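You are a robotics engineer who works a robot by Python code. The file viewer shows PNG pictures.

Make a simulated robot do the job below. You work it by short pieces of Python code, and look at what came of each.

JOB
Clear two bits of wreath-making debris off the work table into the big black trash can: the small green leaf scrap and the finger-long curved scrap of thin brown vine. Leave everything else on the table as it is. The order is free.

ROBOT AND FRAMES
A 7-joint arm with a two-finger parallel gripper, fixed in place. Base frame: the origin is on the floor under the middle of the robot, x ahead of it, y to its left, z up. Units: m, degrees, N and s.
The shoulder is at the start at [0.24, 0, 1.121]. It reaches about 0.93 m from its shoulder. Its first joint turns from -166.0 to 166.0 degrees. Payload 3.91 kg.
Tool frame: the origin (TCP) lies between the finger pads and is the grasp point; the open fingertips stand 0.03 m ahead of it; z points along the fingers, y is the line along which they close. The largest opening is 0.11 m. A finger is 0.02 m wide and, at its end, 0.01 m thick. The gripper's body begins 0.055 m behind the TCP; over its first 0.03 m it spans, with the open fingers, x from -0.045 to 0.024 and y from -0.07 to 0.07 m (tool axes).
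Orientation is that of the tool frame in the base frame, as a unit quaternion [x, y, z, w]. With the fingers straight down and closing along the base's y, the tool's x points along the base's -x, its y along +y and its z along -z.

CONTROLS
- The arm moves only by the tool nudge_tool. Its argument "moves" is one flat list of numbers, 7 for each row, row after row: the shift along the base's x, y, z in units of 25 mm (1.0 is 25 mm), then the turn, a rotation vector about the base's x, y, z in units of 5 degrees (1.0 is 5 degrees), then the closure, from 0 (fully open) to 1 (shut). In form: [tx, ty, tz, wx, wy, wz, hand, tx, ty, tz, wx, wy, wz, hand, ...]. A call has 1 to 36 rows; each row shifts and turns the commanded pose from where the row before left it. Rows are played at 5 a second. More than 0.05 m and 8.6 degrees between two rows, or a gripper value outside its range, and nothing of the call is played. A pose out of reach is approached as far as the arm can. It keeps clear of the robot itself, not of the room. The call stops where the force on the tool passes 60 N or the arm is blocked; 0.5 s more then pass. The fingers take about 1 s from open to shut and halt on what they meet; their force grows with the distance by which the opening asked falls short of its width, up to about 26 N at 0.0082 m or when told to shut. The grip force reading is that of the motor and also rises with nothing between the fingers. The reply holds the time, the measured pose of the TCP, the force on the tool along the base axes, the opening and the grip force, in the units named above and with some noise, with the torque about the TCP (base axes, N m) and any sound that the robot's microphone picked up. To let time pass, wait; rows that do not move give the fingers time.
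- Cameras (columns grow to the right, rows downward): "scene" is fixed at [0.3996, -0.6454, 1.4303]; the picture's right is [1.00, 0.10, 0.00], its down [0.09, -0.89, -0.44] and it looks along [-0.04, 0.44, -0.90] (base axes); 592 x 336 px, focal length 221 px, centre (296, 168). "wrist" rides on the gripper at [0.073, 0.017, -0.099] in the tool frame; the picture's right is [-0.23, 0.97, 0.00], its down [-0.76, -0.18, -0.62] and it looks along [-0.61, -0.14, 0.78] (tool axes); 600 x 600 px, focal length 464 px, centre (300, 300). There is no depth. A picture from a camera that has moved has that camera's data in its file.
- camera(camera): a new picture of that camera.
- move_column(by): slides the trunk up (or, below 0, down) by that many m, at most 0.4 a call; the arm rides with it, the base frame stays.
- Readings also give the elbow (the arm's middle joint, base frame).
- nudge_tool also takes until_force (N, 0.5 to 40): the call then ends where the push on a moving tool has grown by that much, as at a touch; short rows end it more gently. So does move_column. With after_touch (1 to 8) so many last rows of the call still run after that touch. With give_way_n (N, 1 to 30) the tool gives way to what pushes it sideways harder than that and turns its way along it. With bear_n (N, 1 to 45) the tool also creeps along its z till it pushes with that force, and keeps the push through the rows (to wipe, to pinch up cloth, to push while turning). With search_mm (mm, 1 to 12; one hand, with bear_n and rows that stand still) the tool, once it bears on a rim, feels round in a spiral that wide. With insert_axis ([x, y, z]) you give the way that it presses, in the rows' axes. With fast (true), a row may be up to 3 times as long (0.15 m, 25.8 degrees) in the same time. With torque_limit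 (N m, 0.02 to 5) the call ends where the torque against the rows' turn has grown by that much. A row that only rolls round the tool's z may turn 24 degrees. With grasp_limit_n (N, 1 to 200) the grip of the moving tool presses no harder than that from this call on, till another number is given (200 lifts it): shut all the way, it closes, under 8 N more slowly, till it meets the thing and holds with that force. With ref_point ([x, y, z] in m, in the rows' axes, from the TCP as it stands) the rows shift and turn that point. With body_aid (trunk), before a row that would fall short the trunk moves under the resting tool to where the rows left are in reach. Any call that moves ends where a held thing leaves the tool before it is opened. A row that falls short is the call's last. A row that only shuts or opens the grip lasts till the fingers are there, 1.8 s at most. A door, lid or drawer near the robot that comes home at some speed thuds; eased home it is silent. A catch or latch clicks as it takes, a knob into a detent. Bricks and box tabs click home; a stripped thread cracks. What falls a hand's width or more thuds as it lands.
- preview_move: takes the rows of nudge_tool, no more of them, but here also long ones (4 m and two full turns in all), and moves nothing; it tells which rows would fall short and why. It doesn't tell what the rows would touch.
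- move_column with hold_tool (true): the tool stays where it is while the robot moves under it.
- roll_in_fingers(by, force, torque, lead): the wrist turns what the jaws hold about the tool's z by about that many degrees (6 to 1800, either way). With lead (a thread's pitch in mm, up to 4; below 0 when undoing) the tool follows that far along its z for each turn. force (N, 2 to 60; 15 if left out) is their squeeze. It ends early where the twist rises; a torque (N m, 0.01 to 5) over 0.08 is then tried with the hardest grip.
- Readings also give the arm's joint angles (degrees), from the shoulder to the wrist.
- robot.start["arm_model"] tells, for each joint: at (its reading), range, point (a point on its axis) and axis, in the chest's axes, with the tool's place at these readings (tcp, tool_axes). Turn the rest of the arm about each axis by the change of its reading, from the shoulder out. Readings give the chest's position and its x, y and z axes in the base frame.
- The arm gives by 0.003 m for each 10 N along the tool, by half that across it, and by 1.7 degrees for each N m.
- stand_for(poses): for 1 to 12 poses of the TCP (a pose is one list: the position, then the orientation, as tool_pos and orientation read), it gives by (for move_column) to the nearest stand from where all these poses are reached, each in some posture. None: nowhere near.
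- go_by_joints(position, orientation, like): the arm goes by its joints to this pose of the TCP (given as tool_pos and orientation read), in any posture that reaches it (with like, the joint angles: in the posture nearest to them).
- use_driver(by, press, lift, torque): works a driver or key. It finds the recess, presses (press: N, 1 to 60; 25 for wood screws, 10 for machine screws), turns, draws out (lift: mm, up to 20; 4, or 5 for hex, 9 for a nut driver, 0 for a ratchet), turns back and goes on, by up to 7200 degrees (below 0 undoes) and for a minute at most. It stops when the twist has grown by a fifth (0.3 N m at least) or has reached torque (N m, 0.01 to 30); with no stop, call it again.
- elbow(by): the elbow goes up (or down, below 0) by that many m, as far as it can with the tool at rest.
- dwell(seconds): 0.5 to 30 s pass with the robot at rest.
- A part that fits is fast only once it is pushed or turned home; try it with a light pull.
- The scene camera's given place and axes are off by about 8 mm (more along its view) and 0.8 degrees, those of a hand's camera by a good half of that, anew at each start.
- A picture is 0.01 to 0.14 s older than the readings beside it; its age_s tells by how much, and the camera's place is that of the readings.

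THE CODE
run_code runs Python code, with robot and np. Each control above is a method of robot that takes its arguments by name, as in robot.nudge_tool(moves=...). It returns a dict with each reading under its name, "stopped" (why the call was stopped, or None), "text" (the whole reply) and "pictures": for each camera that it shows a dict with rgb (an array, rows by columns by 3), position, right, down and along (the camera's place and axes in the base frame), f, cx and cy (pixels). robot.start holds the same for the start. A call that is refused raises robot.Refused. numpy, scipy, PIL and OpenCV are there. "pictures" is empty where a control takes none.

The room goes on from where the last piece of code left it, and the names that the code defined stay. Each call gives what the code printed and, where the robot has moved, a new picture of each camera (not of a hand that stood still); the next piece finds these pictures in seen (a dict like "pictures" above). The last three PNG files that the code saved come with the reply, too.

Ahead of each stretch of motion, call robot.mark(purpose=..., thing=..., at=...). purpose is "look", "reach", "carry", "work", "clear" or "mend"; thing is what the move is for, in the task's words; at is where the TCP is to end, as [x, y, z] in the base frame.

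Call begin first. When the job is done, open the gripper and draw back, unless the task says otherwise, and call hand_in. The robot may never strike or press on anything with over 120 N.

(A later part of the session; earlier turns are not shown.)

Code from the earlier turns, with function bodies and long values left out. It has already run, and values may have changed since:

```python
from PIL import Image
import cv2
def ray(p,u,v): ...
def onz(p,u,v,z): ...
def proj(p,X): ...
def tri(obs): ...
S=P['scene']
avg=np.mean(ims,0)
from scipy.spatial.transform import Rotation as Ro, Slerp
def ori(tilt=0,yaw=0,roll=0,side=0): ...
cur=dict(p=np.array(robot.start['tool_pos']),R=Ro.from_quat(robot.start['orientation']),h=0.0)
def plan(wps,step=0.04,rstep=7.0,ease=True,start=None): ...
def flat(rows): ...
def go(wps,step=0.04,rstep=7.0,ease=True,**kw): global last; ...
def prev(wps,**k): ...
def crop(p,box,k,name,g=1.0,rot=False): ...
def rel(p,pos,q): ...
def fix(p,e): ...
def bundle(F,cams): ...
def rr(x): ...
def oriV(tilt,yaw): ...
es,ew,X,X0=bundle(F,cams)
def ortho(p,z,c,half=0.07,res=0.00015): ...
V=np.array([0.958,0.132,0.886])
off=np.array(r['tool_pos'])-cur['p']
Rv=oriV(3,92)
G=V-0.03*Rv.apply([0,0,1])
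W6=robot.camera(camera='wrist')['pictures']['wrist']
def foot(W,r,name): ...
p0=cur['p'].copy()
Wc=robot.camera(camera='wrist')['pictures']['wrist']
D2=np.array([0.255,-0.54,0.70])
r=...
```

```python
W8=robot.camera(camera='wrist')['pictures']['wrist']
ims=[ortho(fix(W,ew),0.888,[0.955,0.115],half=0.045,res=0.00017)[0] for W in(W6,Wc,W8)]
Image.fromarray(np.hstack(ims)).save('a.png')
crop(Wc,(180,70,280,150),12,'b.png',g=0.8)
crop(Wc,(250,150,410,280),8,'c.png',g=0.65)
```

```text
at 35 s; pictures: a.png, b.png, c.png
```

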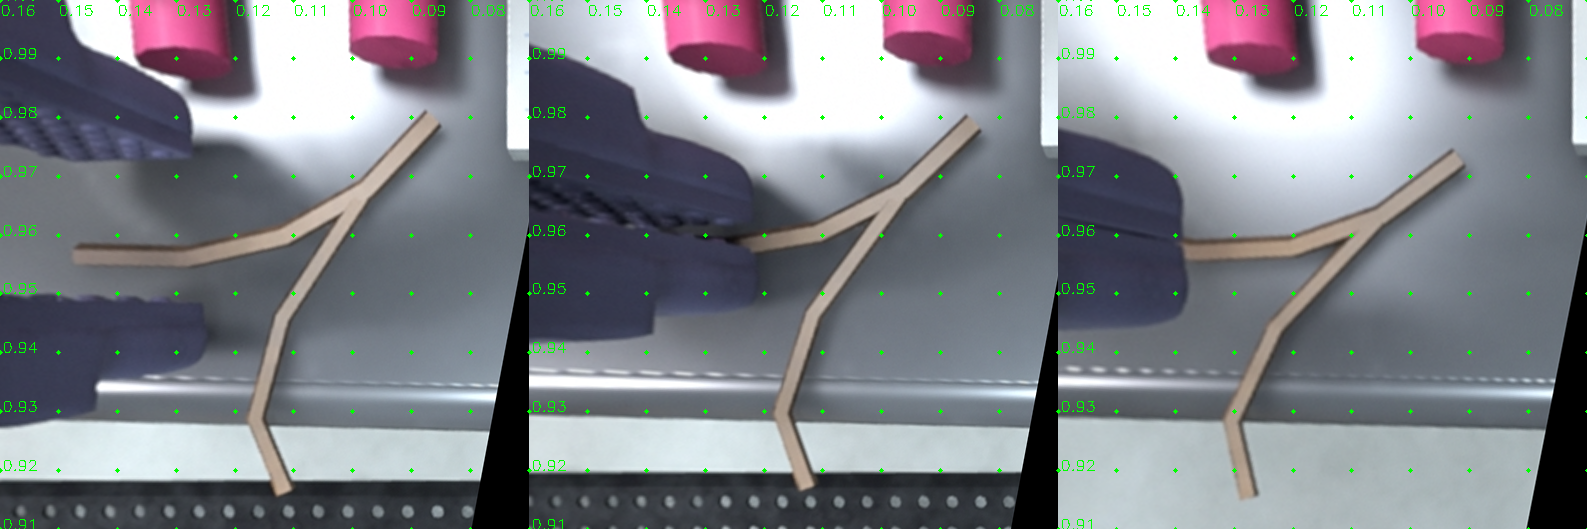

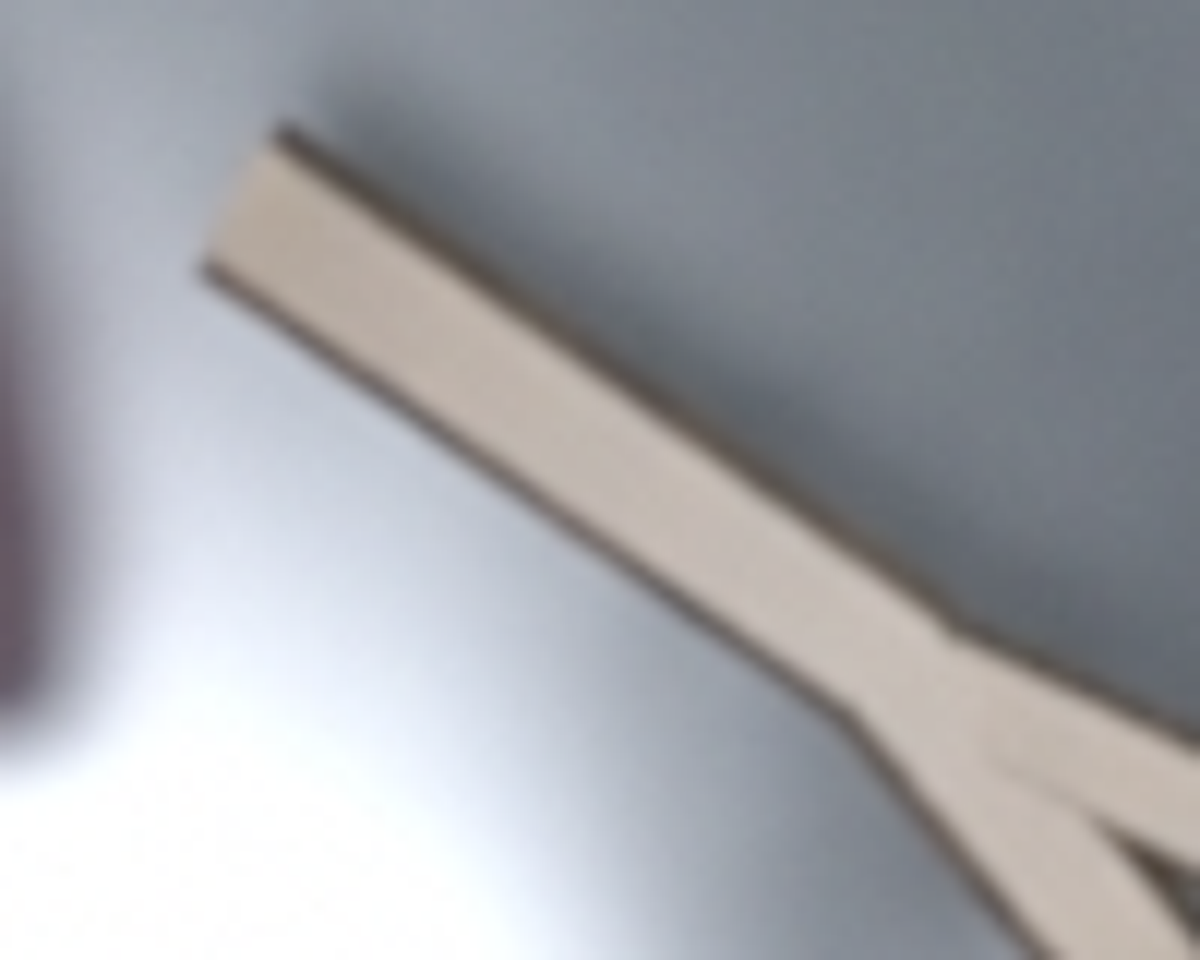

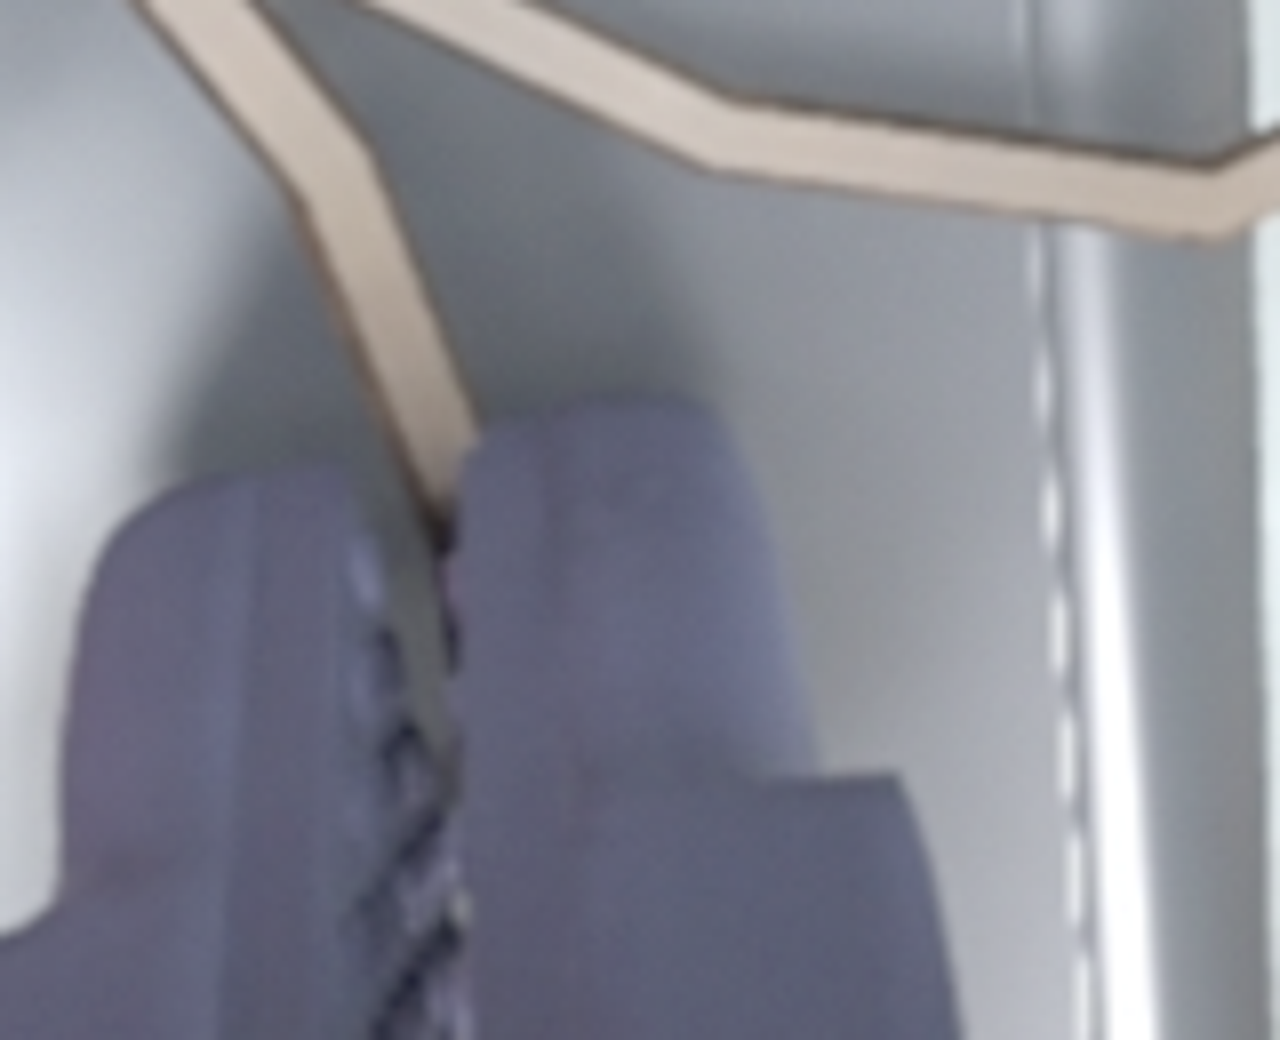

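```python
W8f=fix(W8,ew)
e=onz(W8f,413,158,0.889);k=onz(W8f,377,172,0.889);print(e,k,onz(W8f,371,150,0.882),np.degrees(np.arctan2(*(k-e)[1::-1])))
Rv=ori(10,8);T=np.array([0.912,e[1]-0.0005,0.882]);G=T-0.03*Rv.apply([0,0,1])
wp=[(G+[0,0,0.022],Rv,0.8)]
rows,_=plan(wp+[(G,Rv,0.8)],rstep=8);t=robot.preview_move(moves=flat(rows))['text'];print(len(rows),t)
if 'every row' in t:
    robot.mark(purpose='mend',thing='curved scrap of thin brown vine',at=list(G))
    r=go(wp,rstep=8)
    W9=robot.camera(camera='wrist')['pictures']['wrist']
    def foot(W,r,name,c=[0.93,0.125]):
        im,px=ortho(fix(W,ew),0.889,c,half=0.05,res=0.00012)
        Rm=Ro.from_quat(r['orientation']);pm=np.array(r['tool_pos']);g=r['finger_gap']/2
        for s in(-1,1):
            cc=[pm+Rm.apply([a,s*(g+b),0.03]) for a,b in((.01,0),(.01,.01),(-.01,.01),(-.01,0))];print(np.array(cc))
            cv2.polylines(im,[np.array([px(x) for x in cc])],True,(255,0,0),1)
        Image.fromarray(im).save(name)
    foot(W9,r,'a.png')
```

```text
[0.9157 0.1269 0.889 ] [0.9285 0.1298 0.889 ] [0.9297 0.1242 0.882 ] 13.12780424571305
14 every row is in reach
clock: 38.0
tool_pos: [0.9073, 0.1267, 0.9325]
orientation: [-0.07, 0.994, 0.005, 0.087]
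ft_force: [0.5, 0.0, 0.6]
ft_torque: [0.0, 0.0, 0.01]
finger_gap: 0.0233
grip_force: 0.1
joint angles: [-43.6, 90.5, 88.6, 65.5, 95.0, 82.8, 149.9]
elbow: [0.5255, 0.2236, 1.1259]
joints allow a turn about the tool's z of: [20.0, -320.0]
trunk travel left (down, up): [-0.636, 0.046]
chest position: [0.1405, -0.0002, 1.1212]
chest axes: [[1.0, 0.0, 0.0], [0.0, 1.0, 0.0], [0.0, 0.0, 1.0]]
[[0.9043 0.1144 0.9012]
 [0.9057 0.1045 0.9013]
 [0.9252 0.1073 0.9047]
 [0.9238 0.1172 0.9047]]
[[0.9011 0.1375 0.9012]
 [0.8997 0.1474 0.9012]
 [0.9192 0.1502 0.9046]
 [0.9206 0.1403 0.9047]]
at 38 s; pictures: scene, wrist, a.png
```

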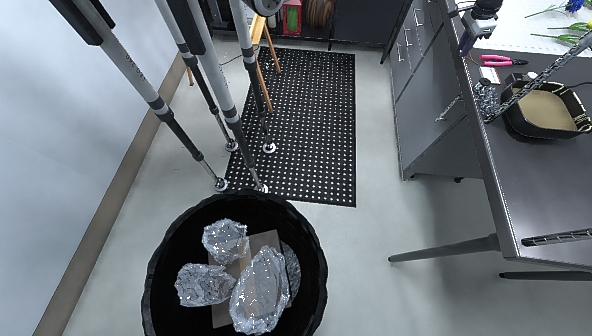

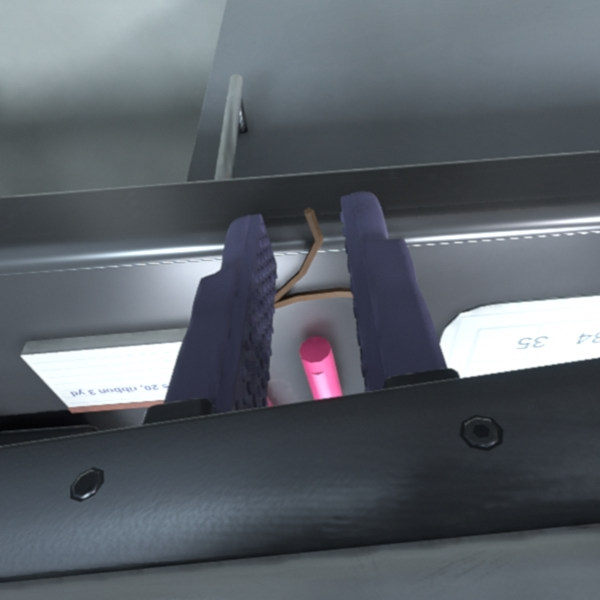

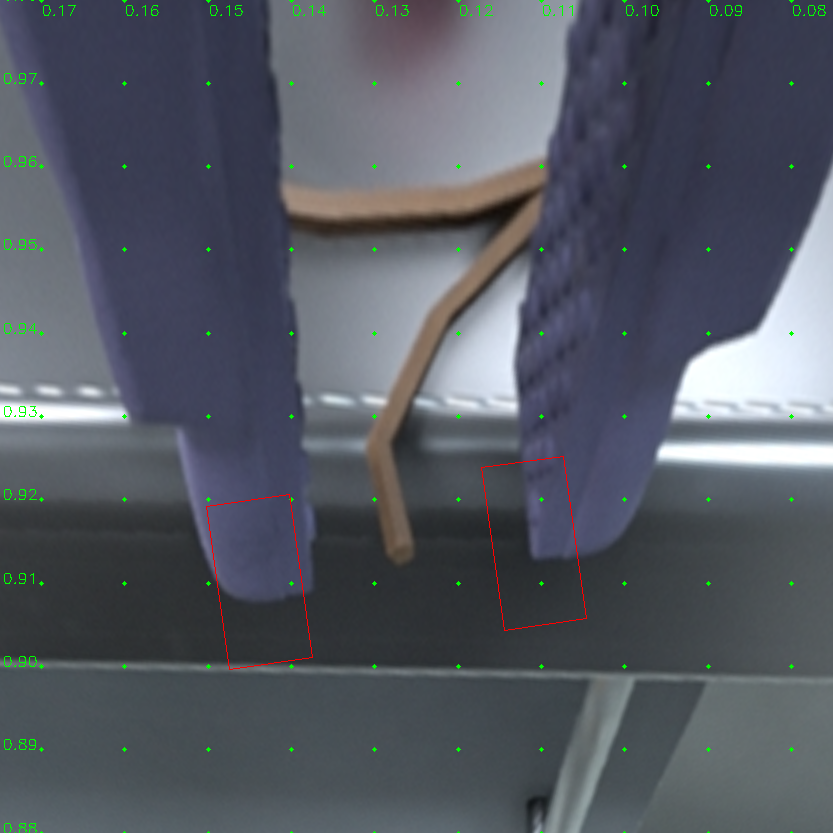

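```python
print(tri([(W8f,413,158),(fix(W9,ew),309,212)]),tri([(W8f,377,172),(fix(W9,ew),320,238)]))
r=go([(cur['p']+[0,0.0005,-0.0225],Rv,0.8)],step=0.005,until_force=3.0)
W10=robot.camera(camera='wrist')['pictures']['wrist'];foot(W10,r,'a.png');crop(W10,(200,170,420,350),5,'b.png',g=0.7)
```

```text
(array([0.9154, 0.1272, 0.8874]), [array([ 0.3, -0.9]), array([0.9, 0.4])]) (array([0.9282, 0.1305, 0.8864]), [array([ 0.5, -1.6]), array([1.4, 0.7])])
clock: 39.7
tool_pos: [0.9063, 0.1254, 0.9112]
orientation: [-0.07, 0.994, 0.005, 0.087]
ft_force: [-0.7, -0.3, 0.3]
ft_torque: [-0.02, 0.02, -0.01]
finger_gap: 0.0233
grip_force: 0.1
joint angles: [-43.8, 89.0, 89.7, 65.9, 96.0, 81.2, 149.5]
elbow: [0.5228, 0.2251, 1.1169]
joints allow a turn about the tool's z of: [20.0, -340.0]
trunk travel left (down, up): [-0.636, 0.046]
chest position: [0.1405, -0.0002, 1.1212]
chest axes: [[1.0, 0.0, 0.0], [0.0, 1.0, 0.0], [0.0, 0.0, 1.0]]
[[0.9033 0.1131 0.8799]
 [0.9047 0.1032 0.88  ]
 [0.9242 0.106  0.8834]
 [0.9228 0.1159 0.8834]]
[[0.9001 0.1362 0.8799]
 [0.8987 0.1461 0.8799]
 [0.9182 0.1489 0.8833]
 [0.9196 0.139  0.8834]]
at 40 s; pictures: scene, wrist, a.png, b.png
```

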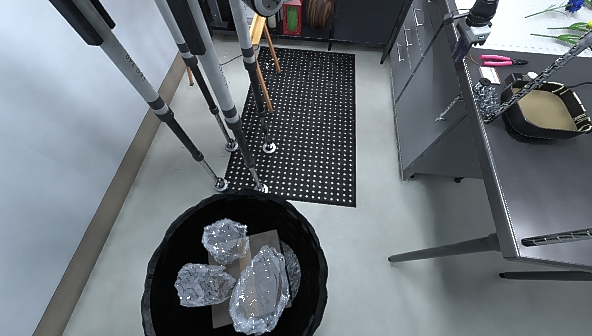

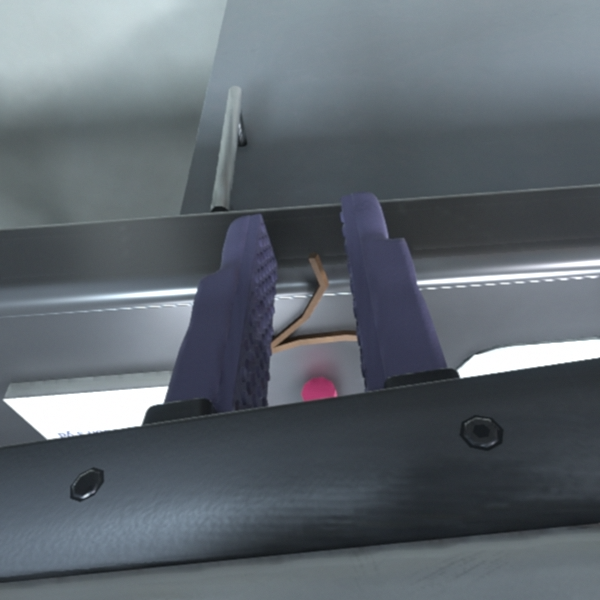

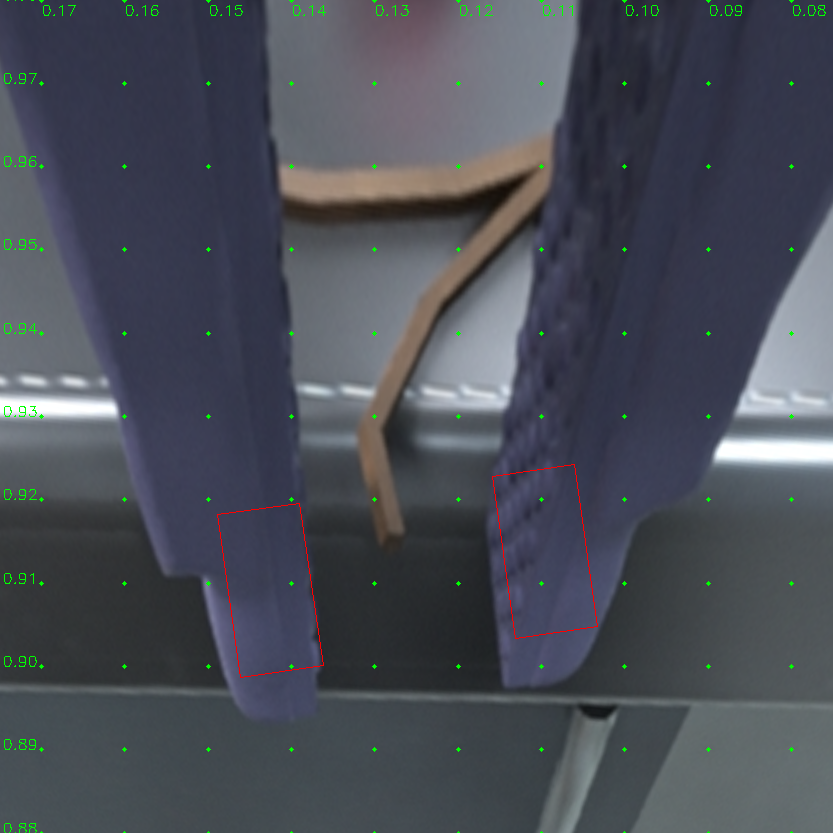

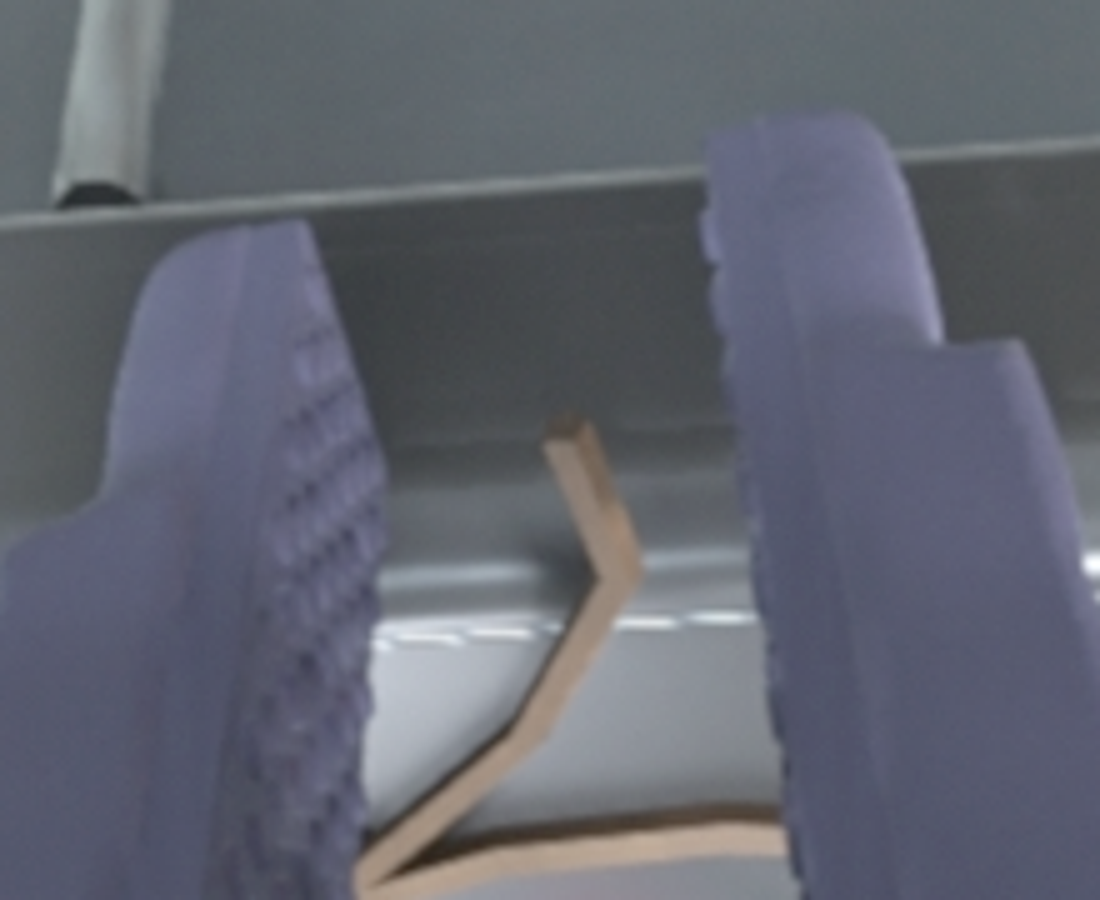

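```python
r=go([(cur['p']+[0.005,0.003,-0.001],Rv,0.86)],step=0.0016,ease=False,until_force=2.5)
W11=robot.camera(camera='wrist')['pictures']['wrist'];foot(W11,r,'a.png')
if r['tool_pos'][0]>0.9085:
    r=robot.nudge_tool(moves=[0,0,0,0,0,0,1],grasp_limit_n=10.0);print(r['text']);cur['h']=1.0
    W12=robot.camera(camera='wrist')['pictures']['wrist'];crop(W12,(200,170,440,400),4,'b.png',g=0.7)
    crop(robot.camera(camera='scene')['pictures']['scene'],(440,20,520,90),12,'c.png',g=0.8)
```

```text
clock: 41.2
tool_pos: [0.9108, 0.1295, 0.9105]
orientation: [-0.07, 0.994, 0.005, 0.087]
ft_force: [-0.1, -1.0, 0.3]
ft_torque: [-0.01, 0.01, -0.02]
finger_gap: 0.0148
grip_force: 0.0
joint angles: [-43.2, 88.9, 89.7, 64.3, 95.9, 81.0, 150.5]
elbow: [0.5249, 0.2216, 1.1149]
joints allow a turn about the tool's z of: [20.0, -330.0]
trunk travel left (down, up): [-0.636, 0.046]
chest position: [0.1405, -0.0002, 1.1212]
chest axes: [[1.0, 0.0, 0.0], [0.0, 1.0, 0.0], [0.0, 0.0, 1.0]]
stopped in row 4: the force on the tool changed by as much as was asked; the commanded pose now lies on the row's line, as far along as the tool got
[[0.9072 0.1215 0.8792]
 [0.9086 0.1116 0.8793]
 [0.9282 0.1143 0.8827]
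 [0.9268 0.1242 0.8827]]
[[0.9052 0.1361 0.8792]
 [0.9038 0.146  0.8792]
 [0.9233 0.1488 0.8827]
 [0.9247 0.1389 0.8827]]
clock: 42.1
tool_pos: [0.9108, 0.1295, 0.9105]
orientation: [-0.07, 0.994, 0.005, 0.087]
ft_force: [0.4, 0.6, 0.2]
mean force: [-0.2, 0.0, 0.03]
ft_torque: [0.0, 0.01, -0.02]
finger_gap: 0.003
grip_force: 17.4
joint angles: [-43.2, 88.9, 89.7, 64.3, 95.9, 81.0, 150.5]
elbow: [0.5249, 0.2216, 1.1149]
joints allow a turn about the tool's z of: [20.0, -330.0]
trunk travel left (down, up): [-0.636, 0.046]
chest position: [0.1405, -0.0002, 1.1212]
chest axes: [[1.0, 0.0, 0.0], [0.0, 1.0, 0.0], [0.0, 0.0, 1.0]]
at 42 s; pictures: scene, wrist, a.png, b.png, c.png
```

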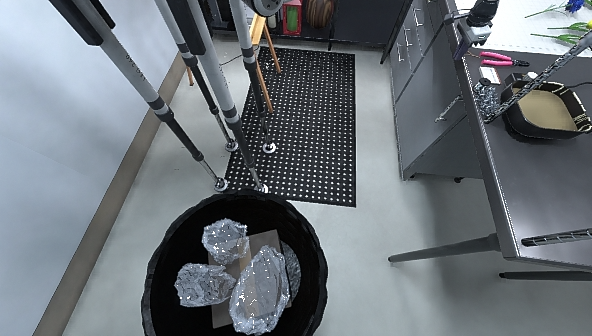

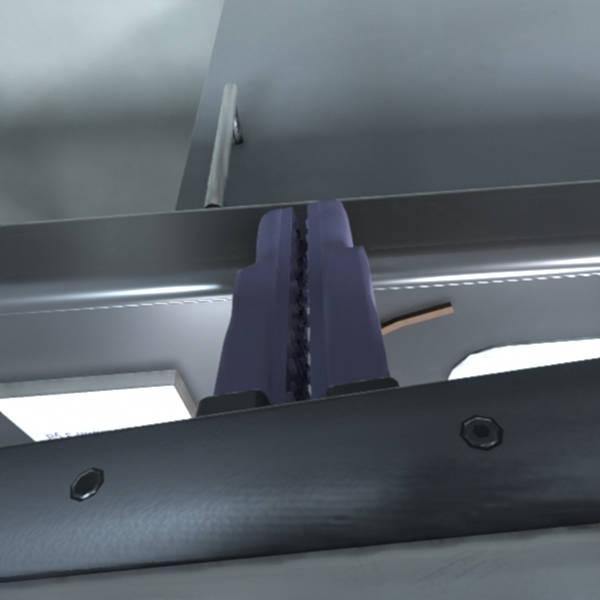

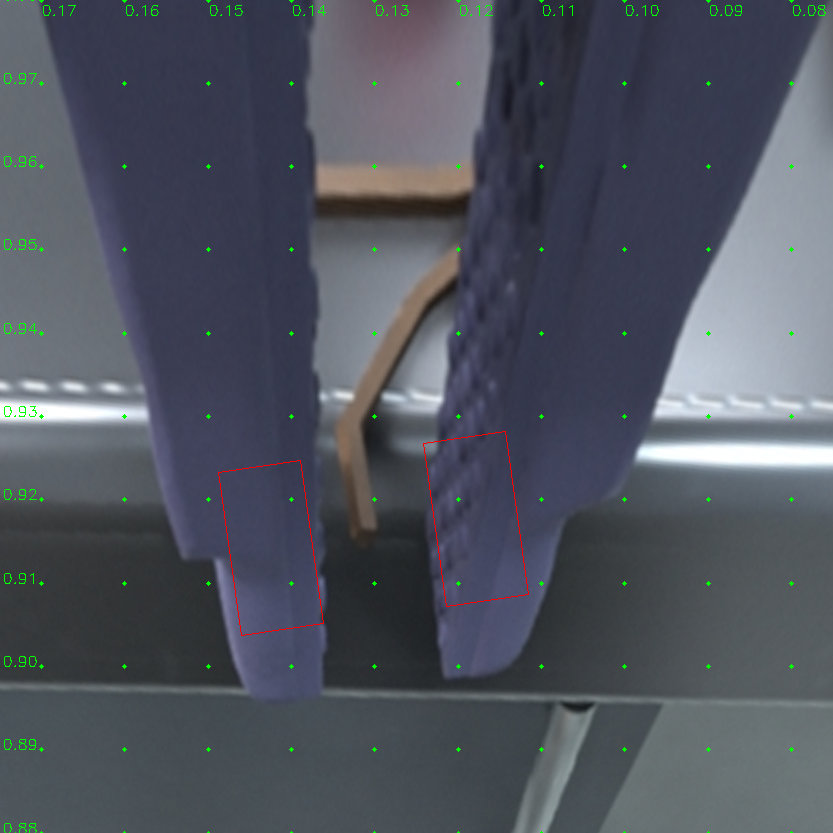

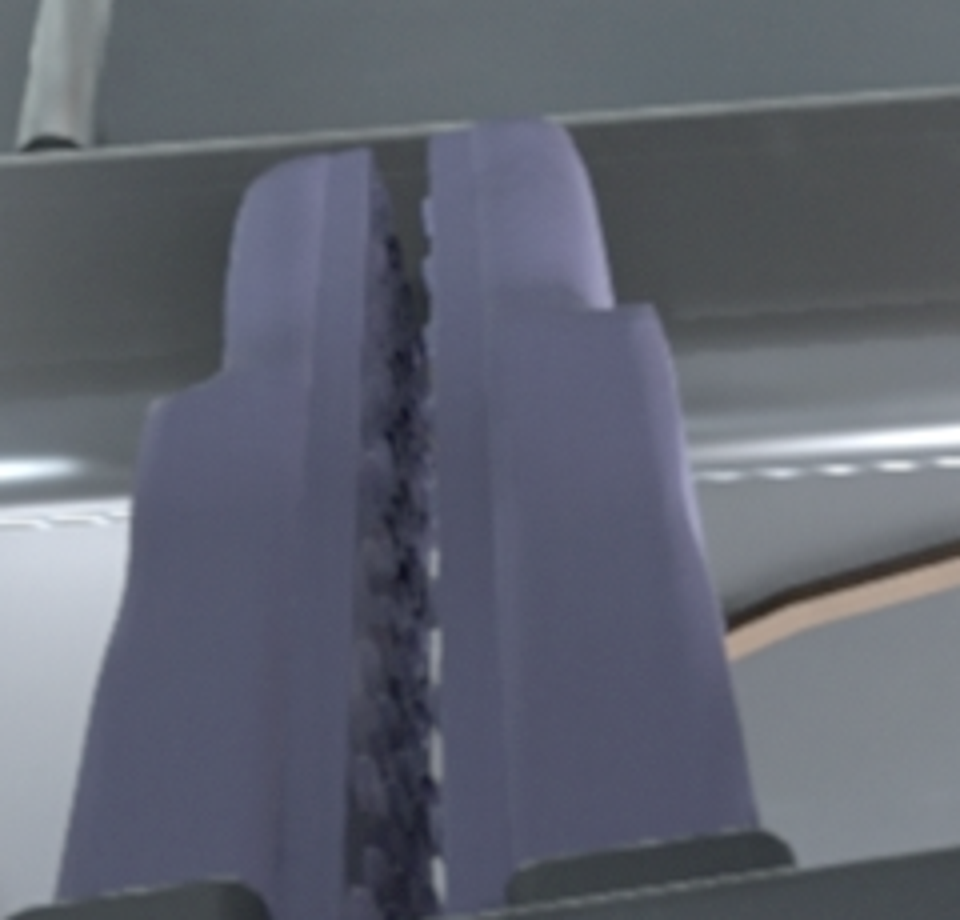

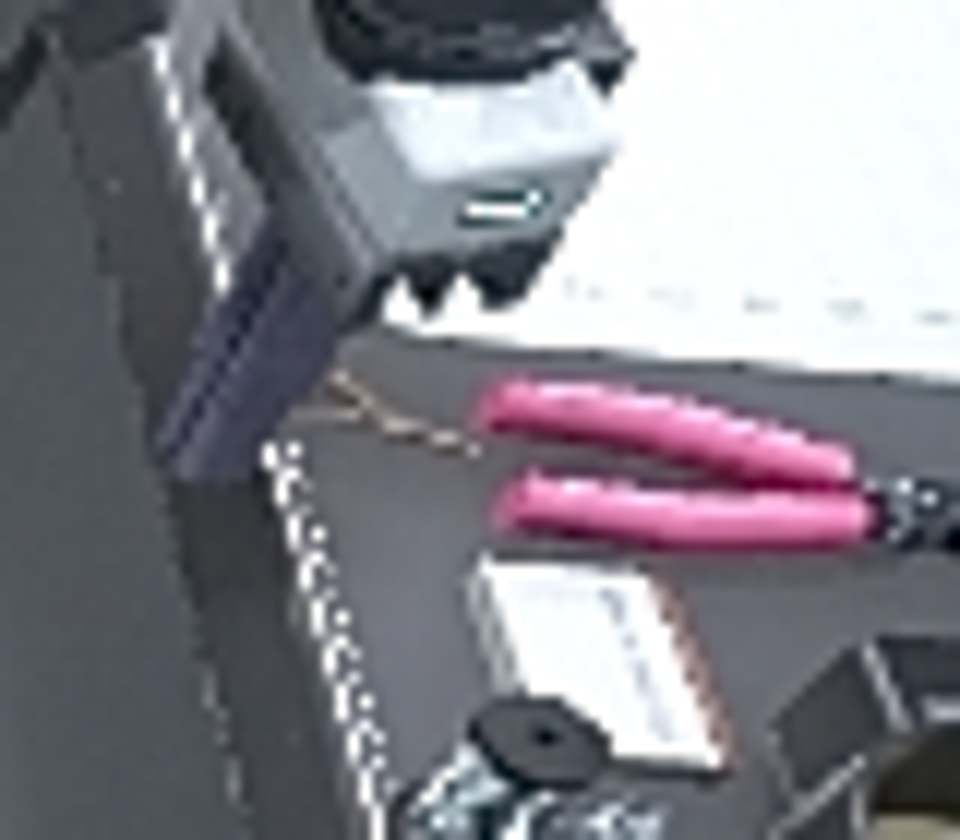

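```python
S12=np.mean([robot.camera(camera='scene')['pictures']['scene']['rgb'].astype(float) for i in range(4)],0)
Sf=fix(S,es)
def so_(a):
    q=dict(Sf);q['rgb']=np.clip(a,0,255).astype(np.uint8);return ortho(q,0.893,[1.04,0.11],half=0.15,res=0.0005)[0]
Image.fromarray(np.hstack([so_(avg),so_(S12)])).save('a.png')
robot.mark(purpose='carry',thing='curved scrap of thin brown vine',at=list(D2))
r=go([(cur['p']+[-0.001,0,0.035],Rv,1)],step=0.01)
crop(robot.camera(camera='scene')['pictures']['scene'],(440,10,540,90),12,'c.png',g=0.8)
```

```text
clock: 43.7
tool_pos: [0.9093, 0.1292, 0.9451]
orientation: [-0.07, 0.994, 0.005, 0.087]
ft_force: [0.3, 0.2, 0.2]
ft_torque: [-0.01, -0.02, 0.03]
finger_gap: 0.0032
grip_force: 10.7
joint angles: [-43.2, 91.6, 88.2, 64.1, 94.1, 83.6, 150.8]
elbow: [0.5255, 0.2183, 1.1336]
joints allow a turn about the tool's z of: [20.0, -320.0]
trunk travel left (down, up): [-0.636, 0.046]
chest position: [0.1405, -0.0002, 1.1212]
chest axes: [[1.0, 0.0, 0.0], [0.0, 1.0, 0.0], [0.0, 0.0, 1.0]]
at 44 s; pictures: scene, wrist, a.png, c.png
```

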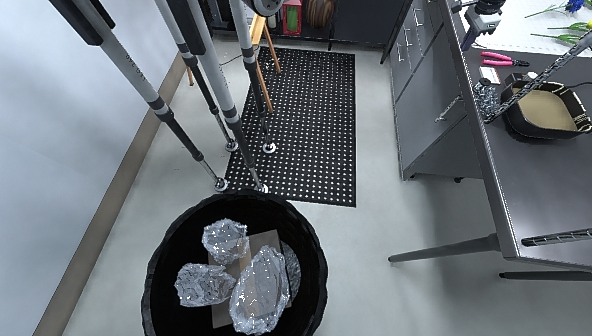

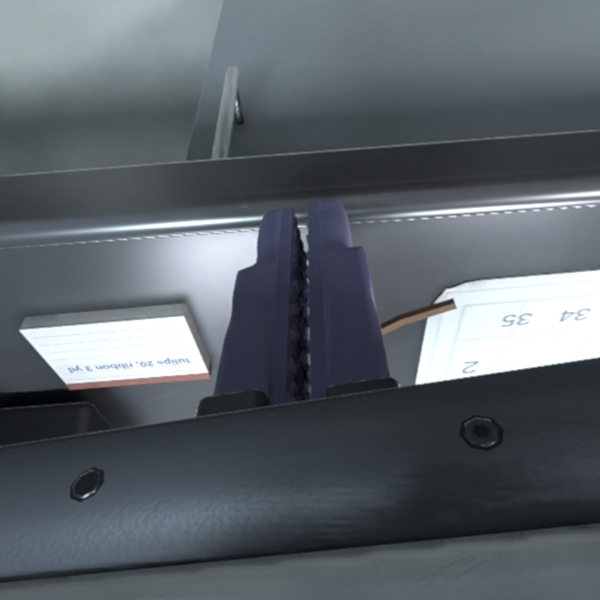

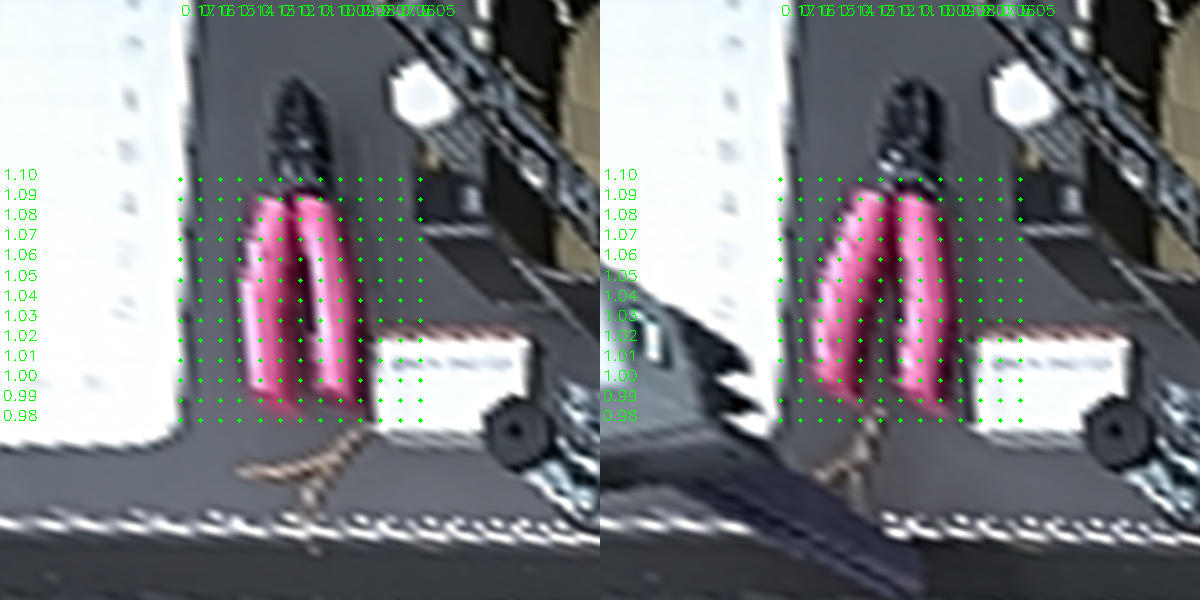

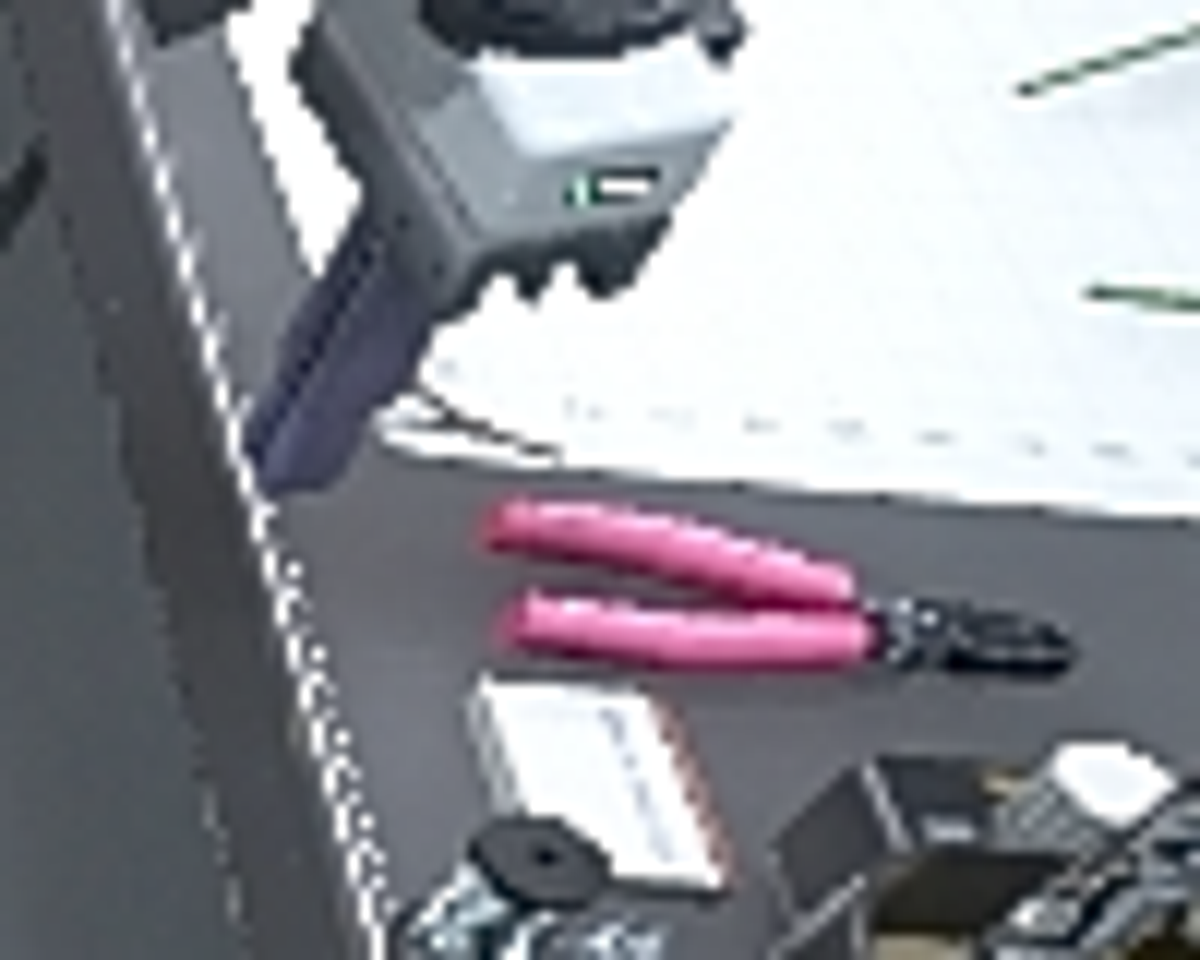

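```python
D2=np.array([0.25,-0.51,0.715]);Rd=ori(0,-70)
p0=cur['p'].copy()
wp=[(p0+[-0.09,-0.035,0.03],ori(10,5),1),([0.42,-0.40,0.89],ori(3,-50),1),([0.275,-0.495,0.79],Rd,1),(D2,Rd,1)]
rows,_=plan(wp,step=0.036);t=robot.preview_move(moves=flat(rows))['text'];print(len(rows),t)
if 'every row' in t:
    robot.mark(purpose='carry',thing='curved scrap of thin brown vine',at=list(D2))
    r=go(wp,step=0.036)
    W13=robot.camera(camera='wrist')['pictures']['wrist'];crop(W13,(0,0,600,400),2,'a.png',g=0.5)
    S13=robot.camera(camera='scene')['pictures']['scene'];crop(S13,(130,160,350,336),5,'b.png',g=0.6)
```

```text
31 every row is in reach
clock: 50.3
tool_pos: [0.2511, -0.5094, 0.7133]
orientation: [0.573, 0.819, 0.001, 0.0]
ft_force: [0.0, -0.3, 0.2]
ft_torque: [0.0, -0.01, -0.03]
finger_gap: 0.0032
grip_force: 10.5
joint angles: [40.5, 75.1, 106.0, 92.3, 105.9, 75.3, 112.9]
elbow: [0.4843, -0.2488, 1.0169]
joints allow a turn about the tool's z of: [60.0, -320.0]
trunk travel left (down, up): [-0.636, 0.046]
chest position: [0.1406, -0.0002, 1.1213]
chest axes: [[1.0, 0.0, -0.0001], [0.0, 1.0, 0.0], [0.0001, 0.0, 1.0]]
at 50 s; pictures: scene, wrist, a.png, b.png
```

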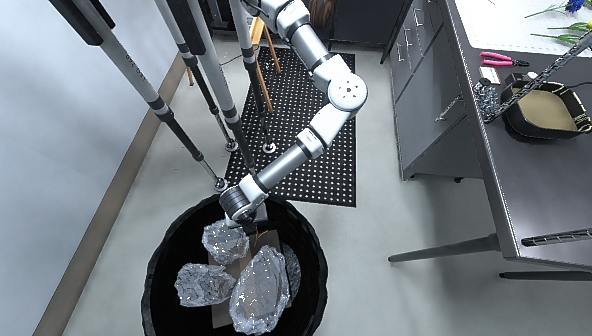

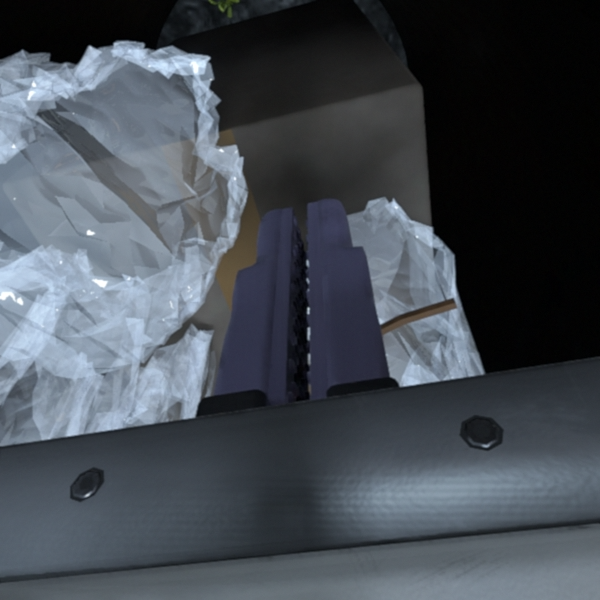

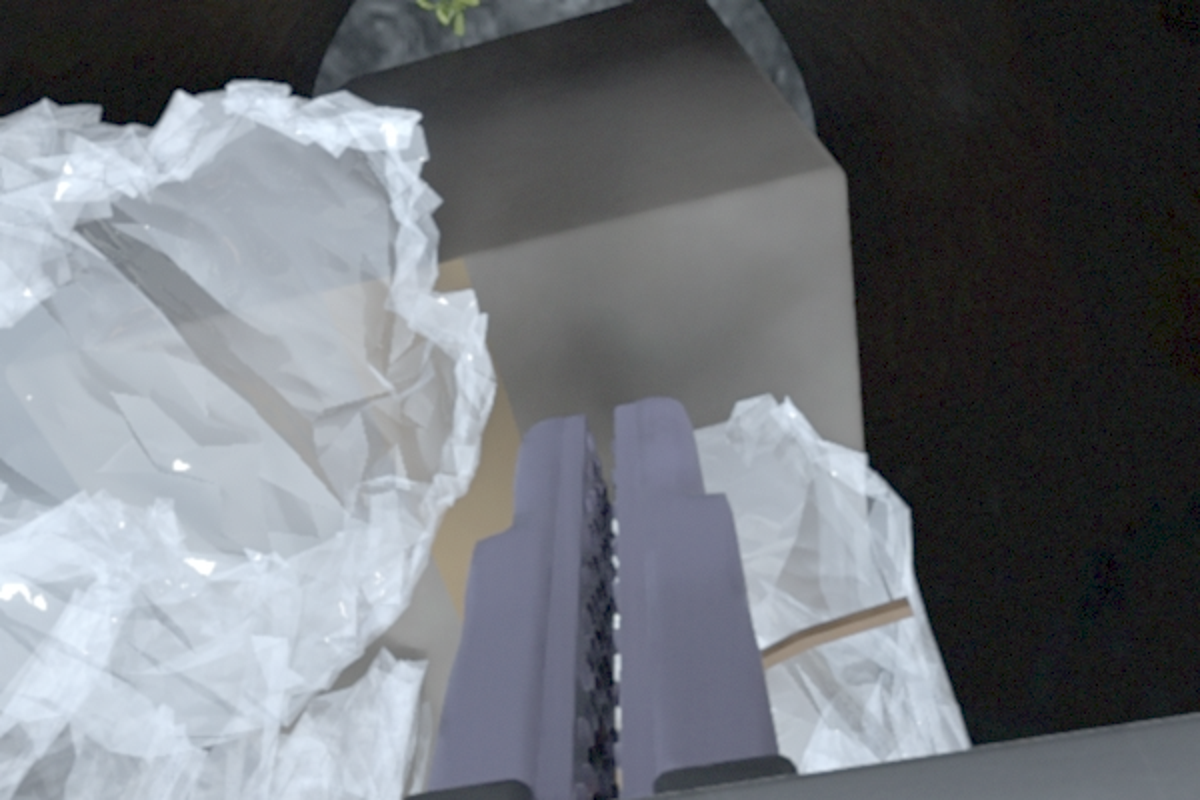

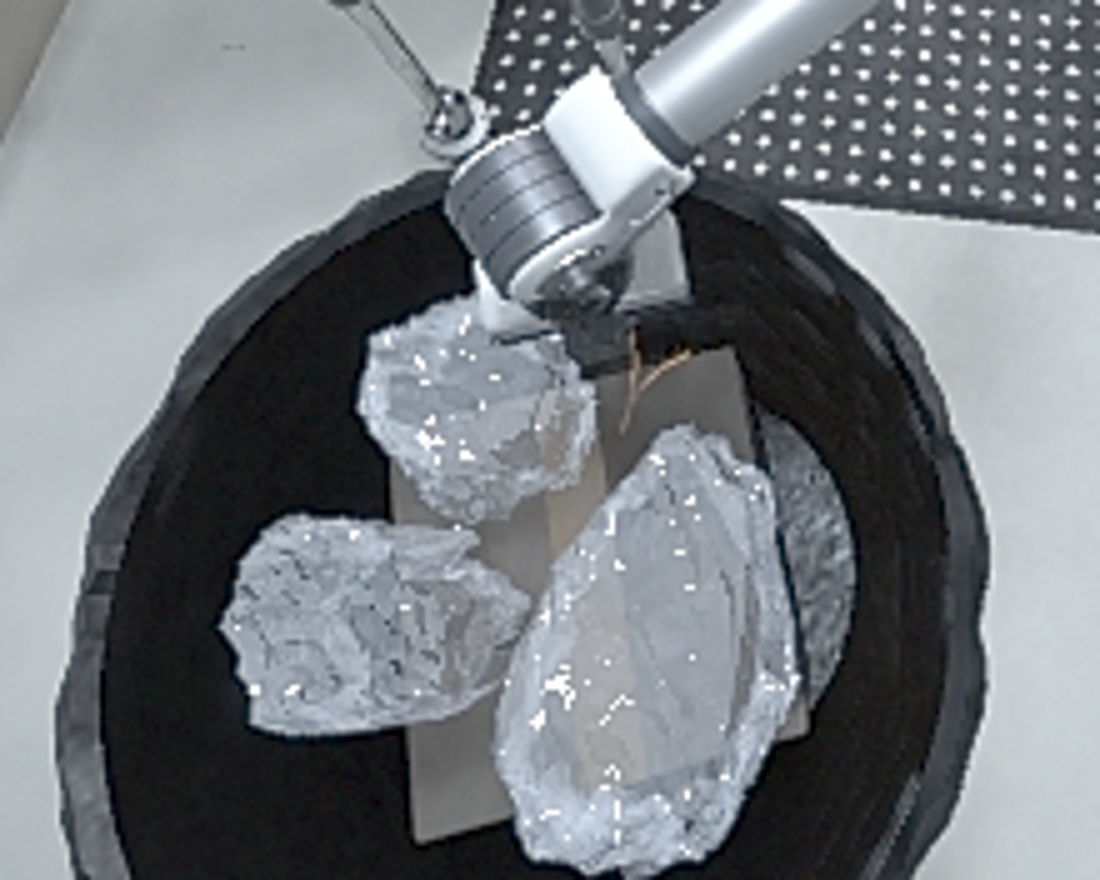

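```python
E=D2+[0.02,0.03,0.2]
robot.mark(purpose='clear',thing='curved scrap of thin brown vine',at=list(E))
r=robot.nudge_tool(moves=[0,0,0,0,0,0,0]);print(r['text']);cur['h']=0.0
W14=robot.camera(camera='wrist')['pictures']['wrist'];crop(W14,(0,0,600,420),2,'a.png',g=0.6)
r=go([(E,Rd,0)],step=0.04)
crop(robot.camera(camera='scene')['pictures']['scene'],(120,0,592,336),3,'b.png',g=0.7)
```

```text
clock: 51.7
tool_pos: [0.2514, -0.5095, 0.7136]
orientation: [0.573, 0.819, 0.001, 0.0]
ft_force: [-0.4, 0.0, 0.1]
mean force: [0.03, 0.02, -0.13]
ft_torque: [0.0, -0.03, 0.01]
finger_gap: 0.1101
grip_force: 0.1
joint angles: [40.5, 75.2, 106.0, 92.4, 105.9, 75.2, 112.8]
elbow: [0.4781, -0.2484, 1.0205]
joints allow a turn about the tool's z of: [60.0, -320.0]
trunk travel left (down, up): [-0.636, 0.046]
chest position: [0.1405, -0.0002, 1.1212]
chest axes: [[1.0, 0.0, 0.0], [0.0, 1.0, 0.0], [0.0, 0.0, 1.0]]
heard: thud
clock: 53.7
tool_pos: [0.2683, -0.4797, 0.9136]
orientation: [0.573, 0.819, -0.001, 0.001]
ft_force: [0.1, 1.0, -0.9]
ft_torque: [0.01, -0.02, 0.04]
finger_gap: 0.1101
grip_force: 0.0
joint angles: [32.7, 90.8, 90.4, 107.9, 89.3, 89.4, 109.3]
elbow: [0.5253, -0.2228, 1.1241]
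joints allow a turn about the tool's z of: [60.0, -280.0]
trunk travel left (down, up): [-0.636, 0.046]
chest position: [0.1404, 0.0006, 1.1178]
chest axes: [[1.0, 0.0, -0.0001], [0.0, 1.0, 0.0], [0.0001, 0.0, 1.0]]
at 54 s; pictures: scene, wrist, a.png, b.png
```

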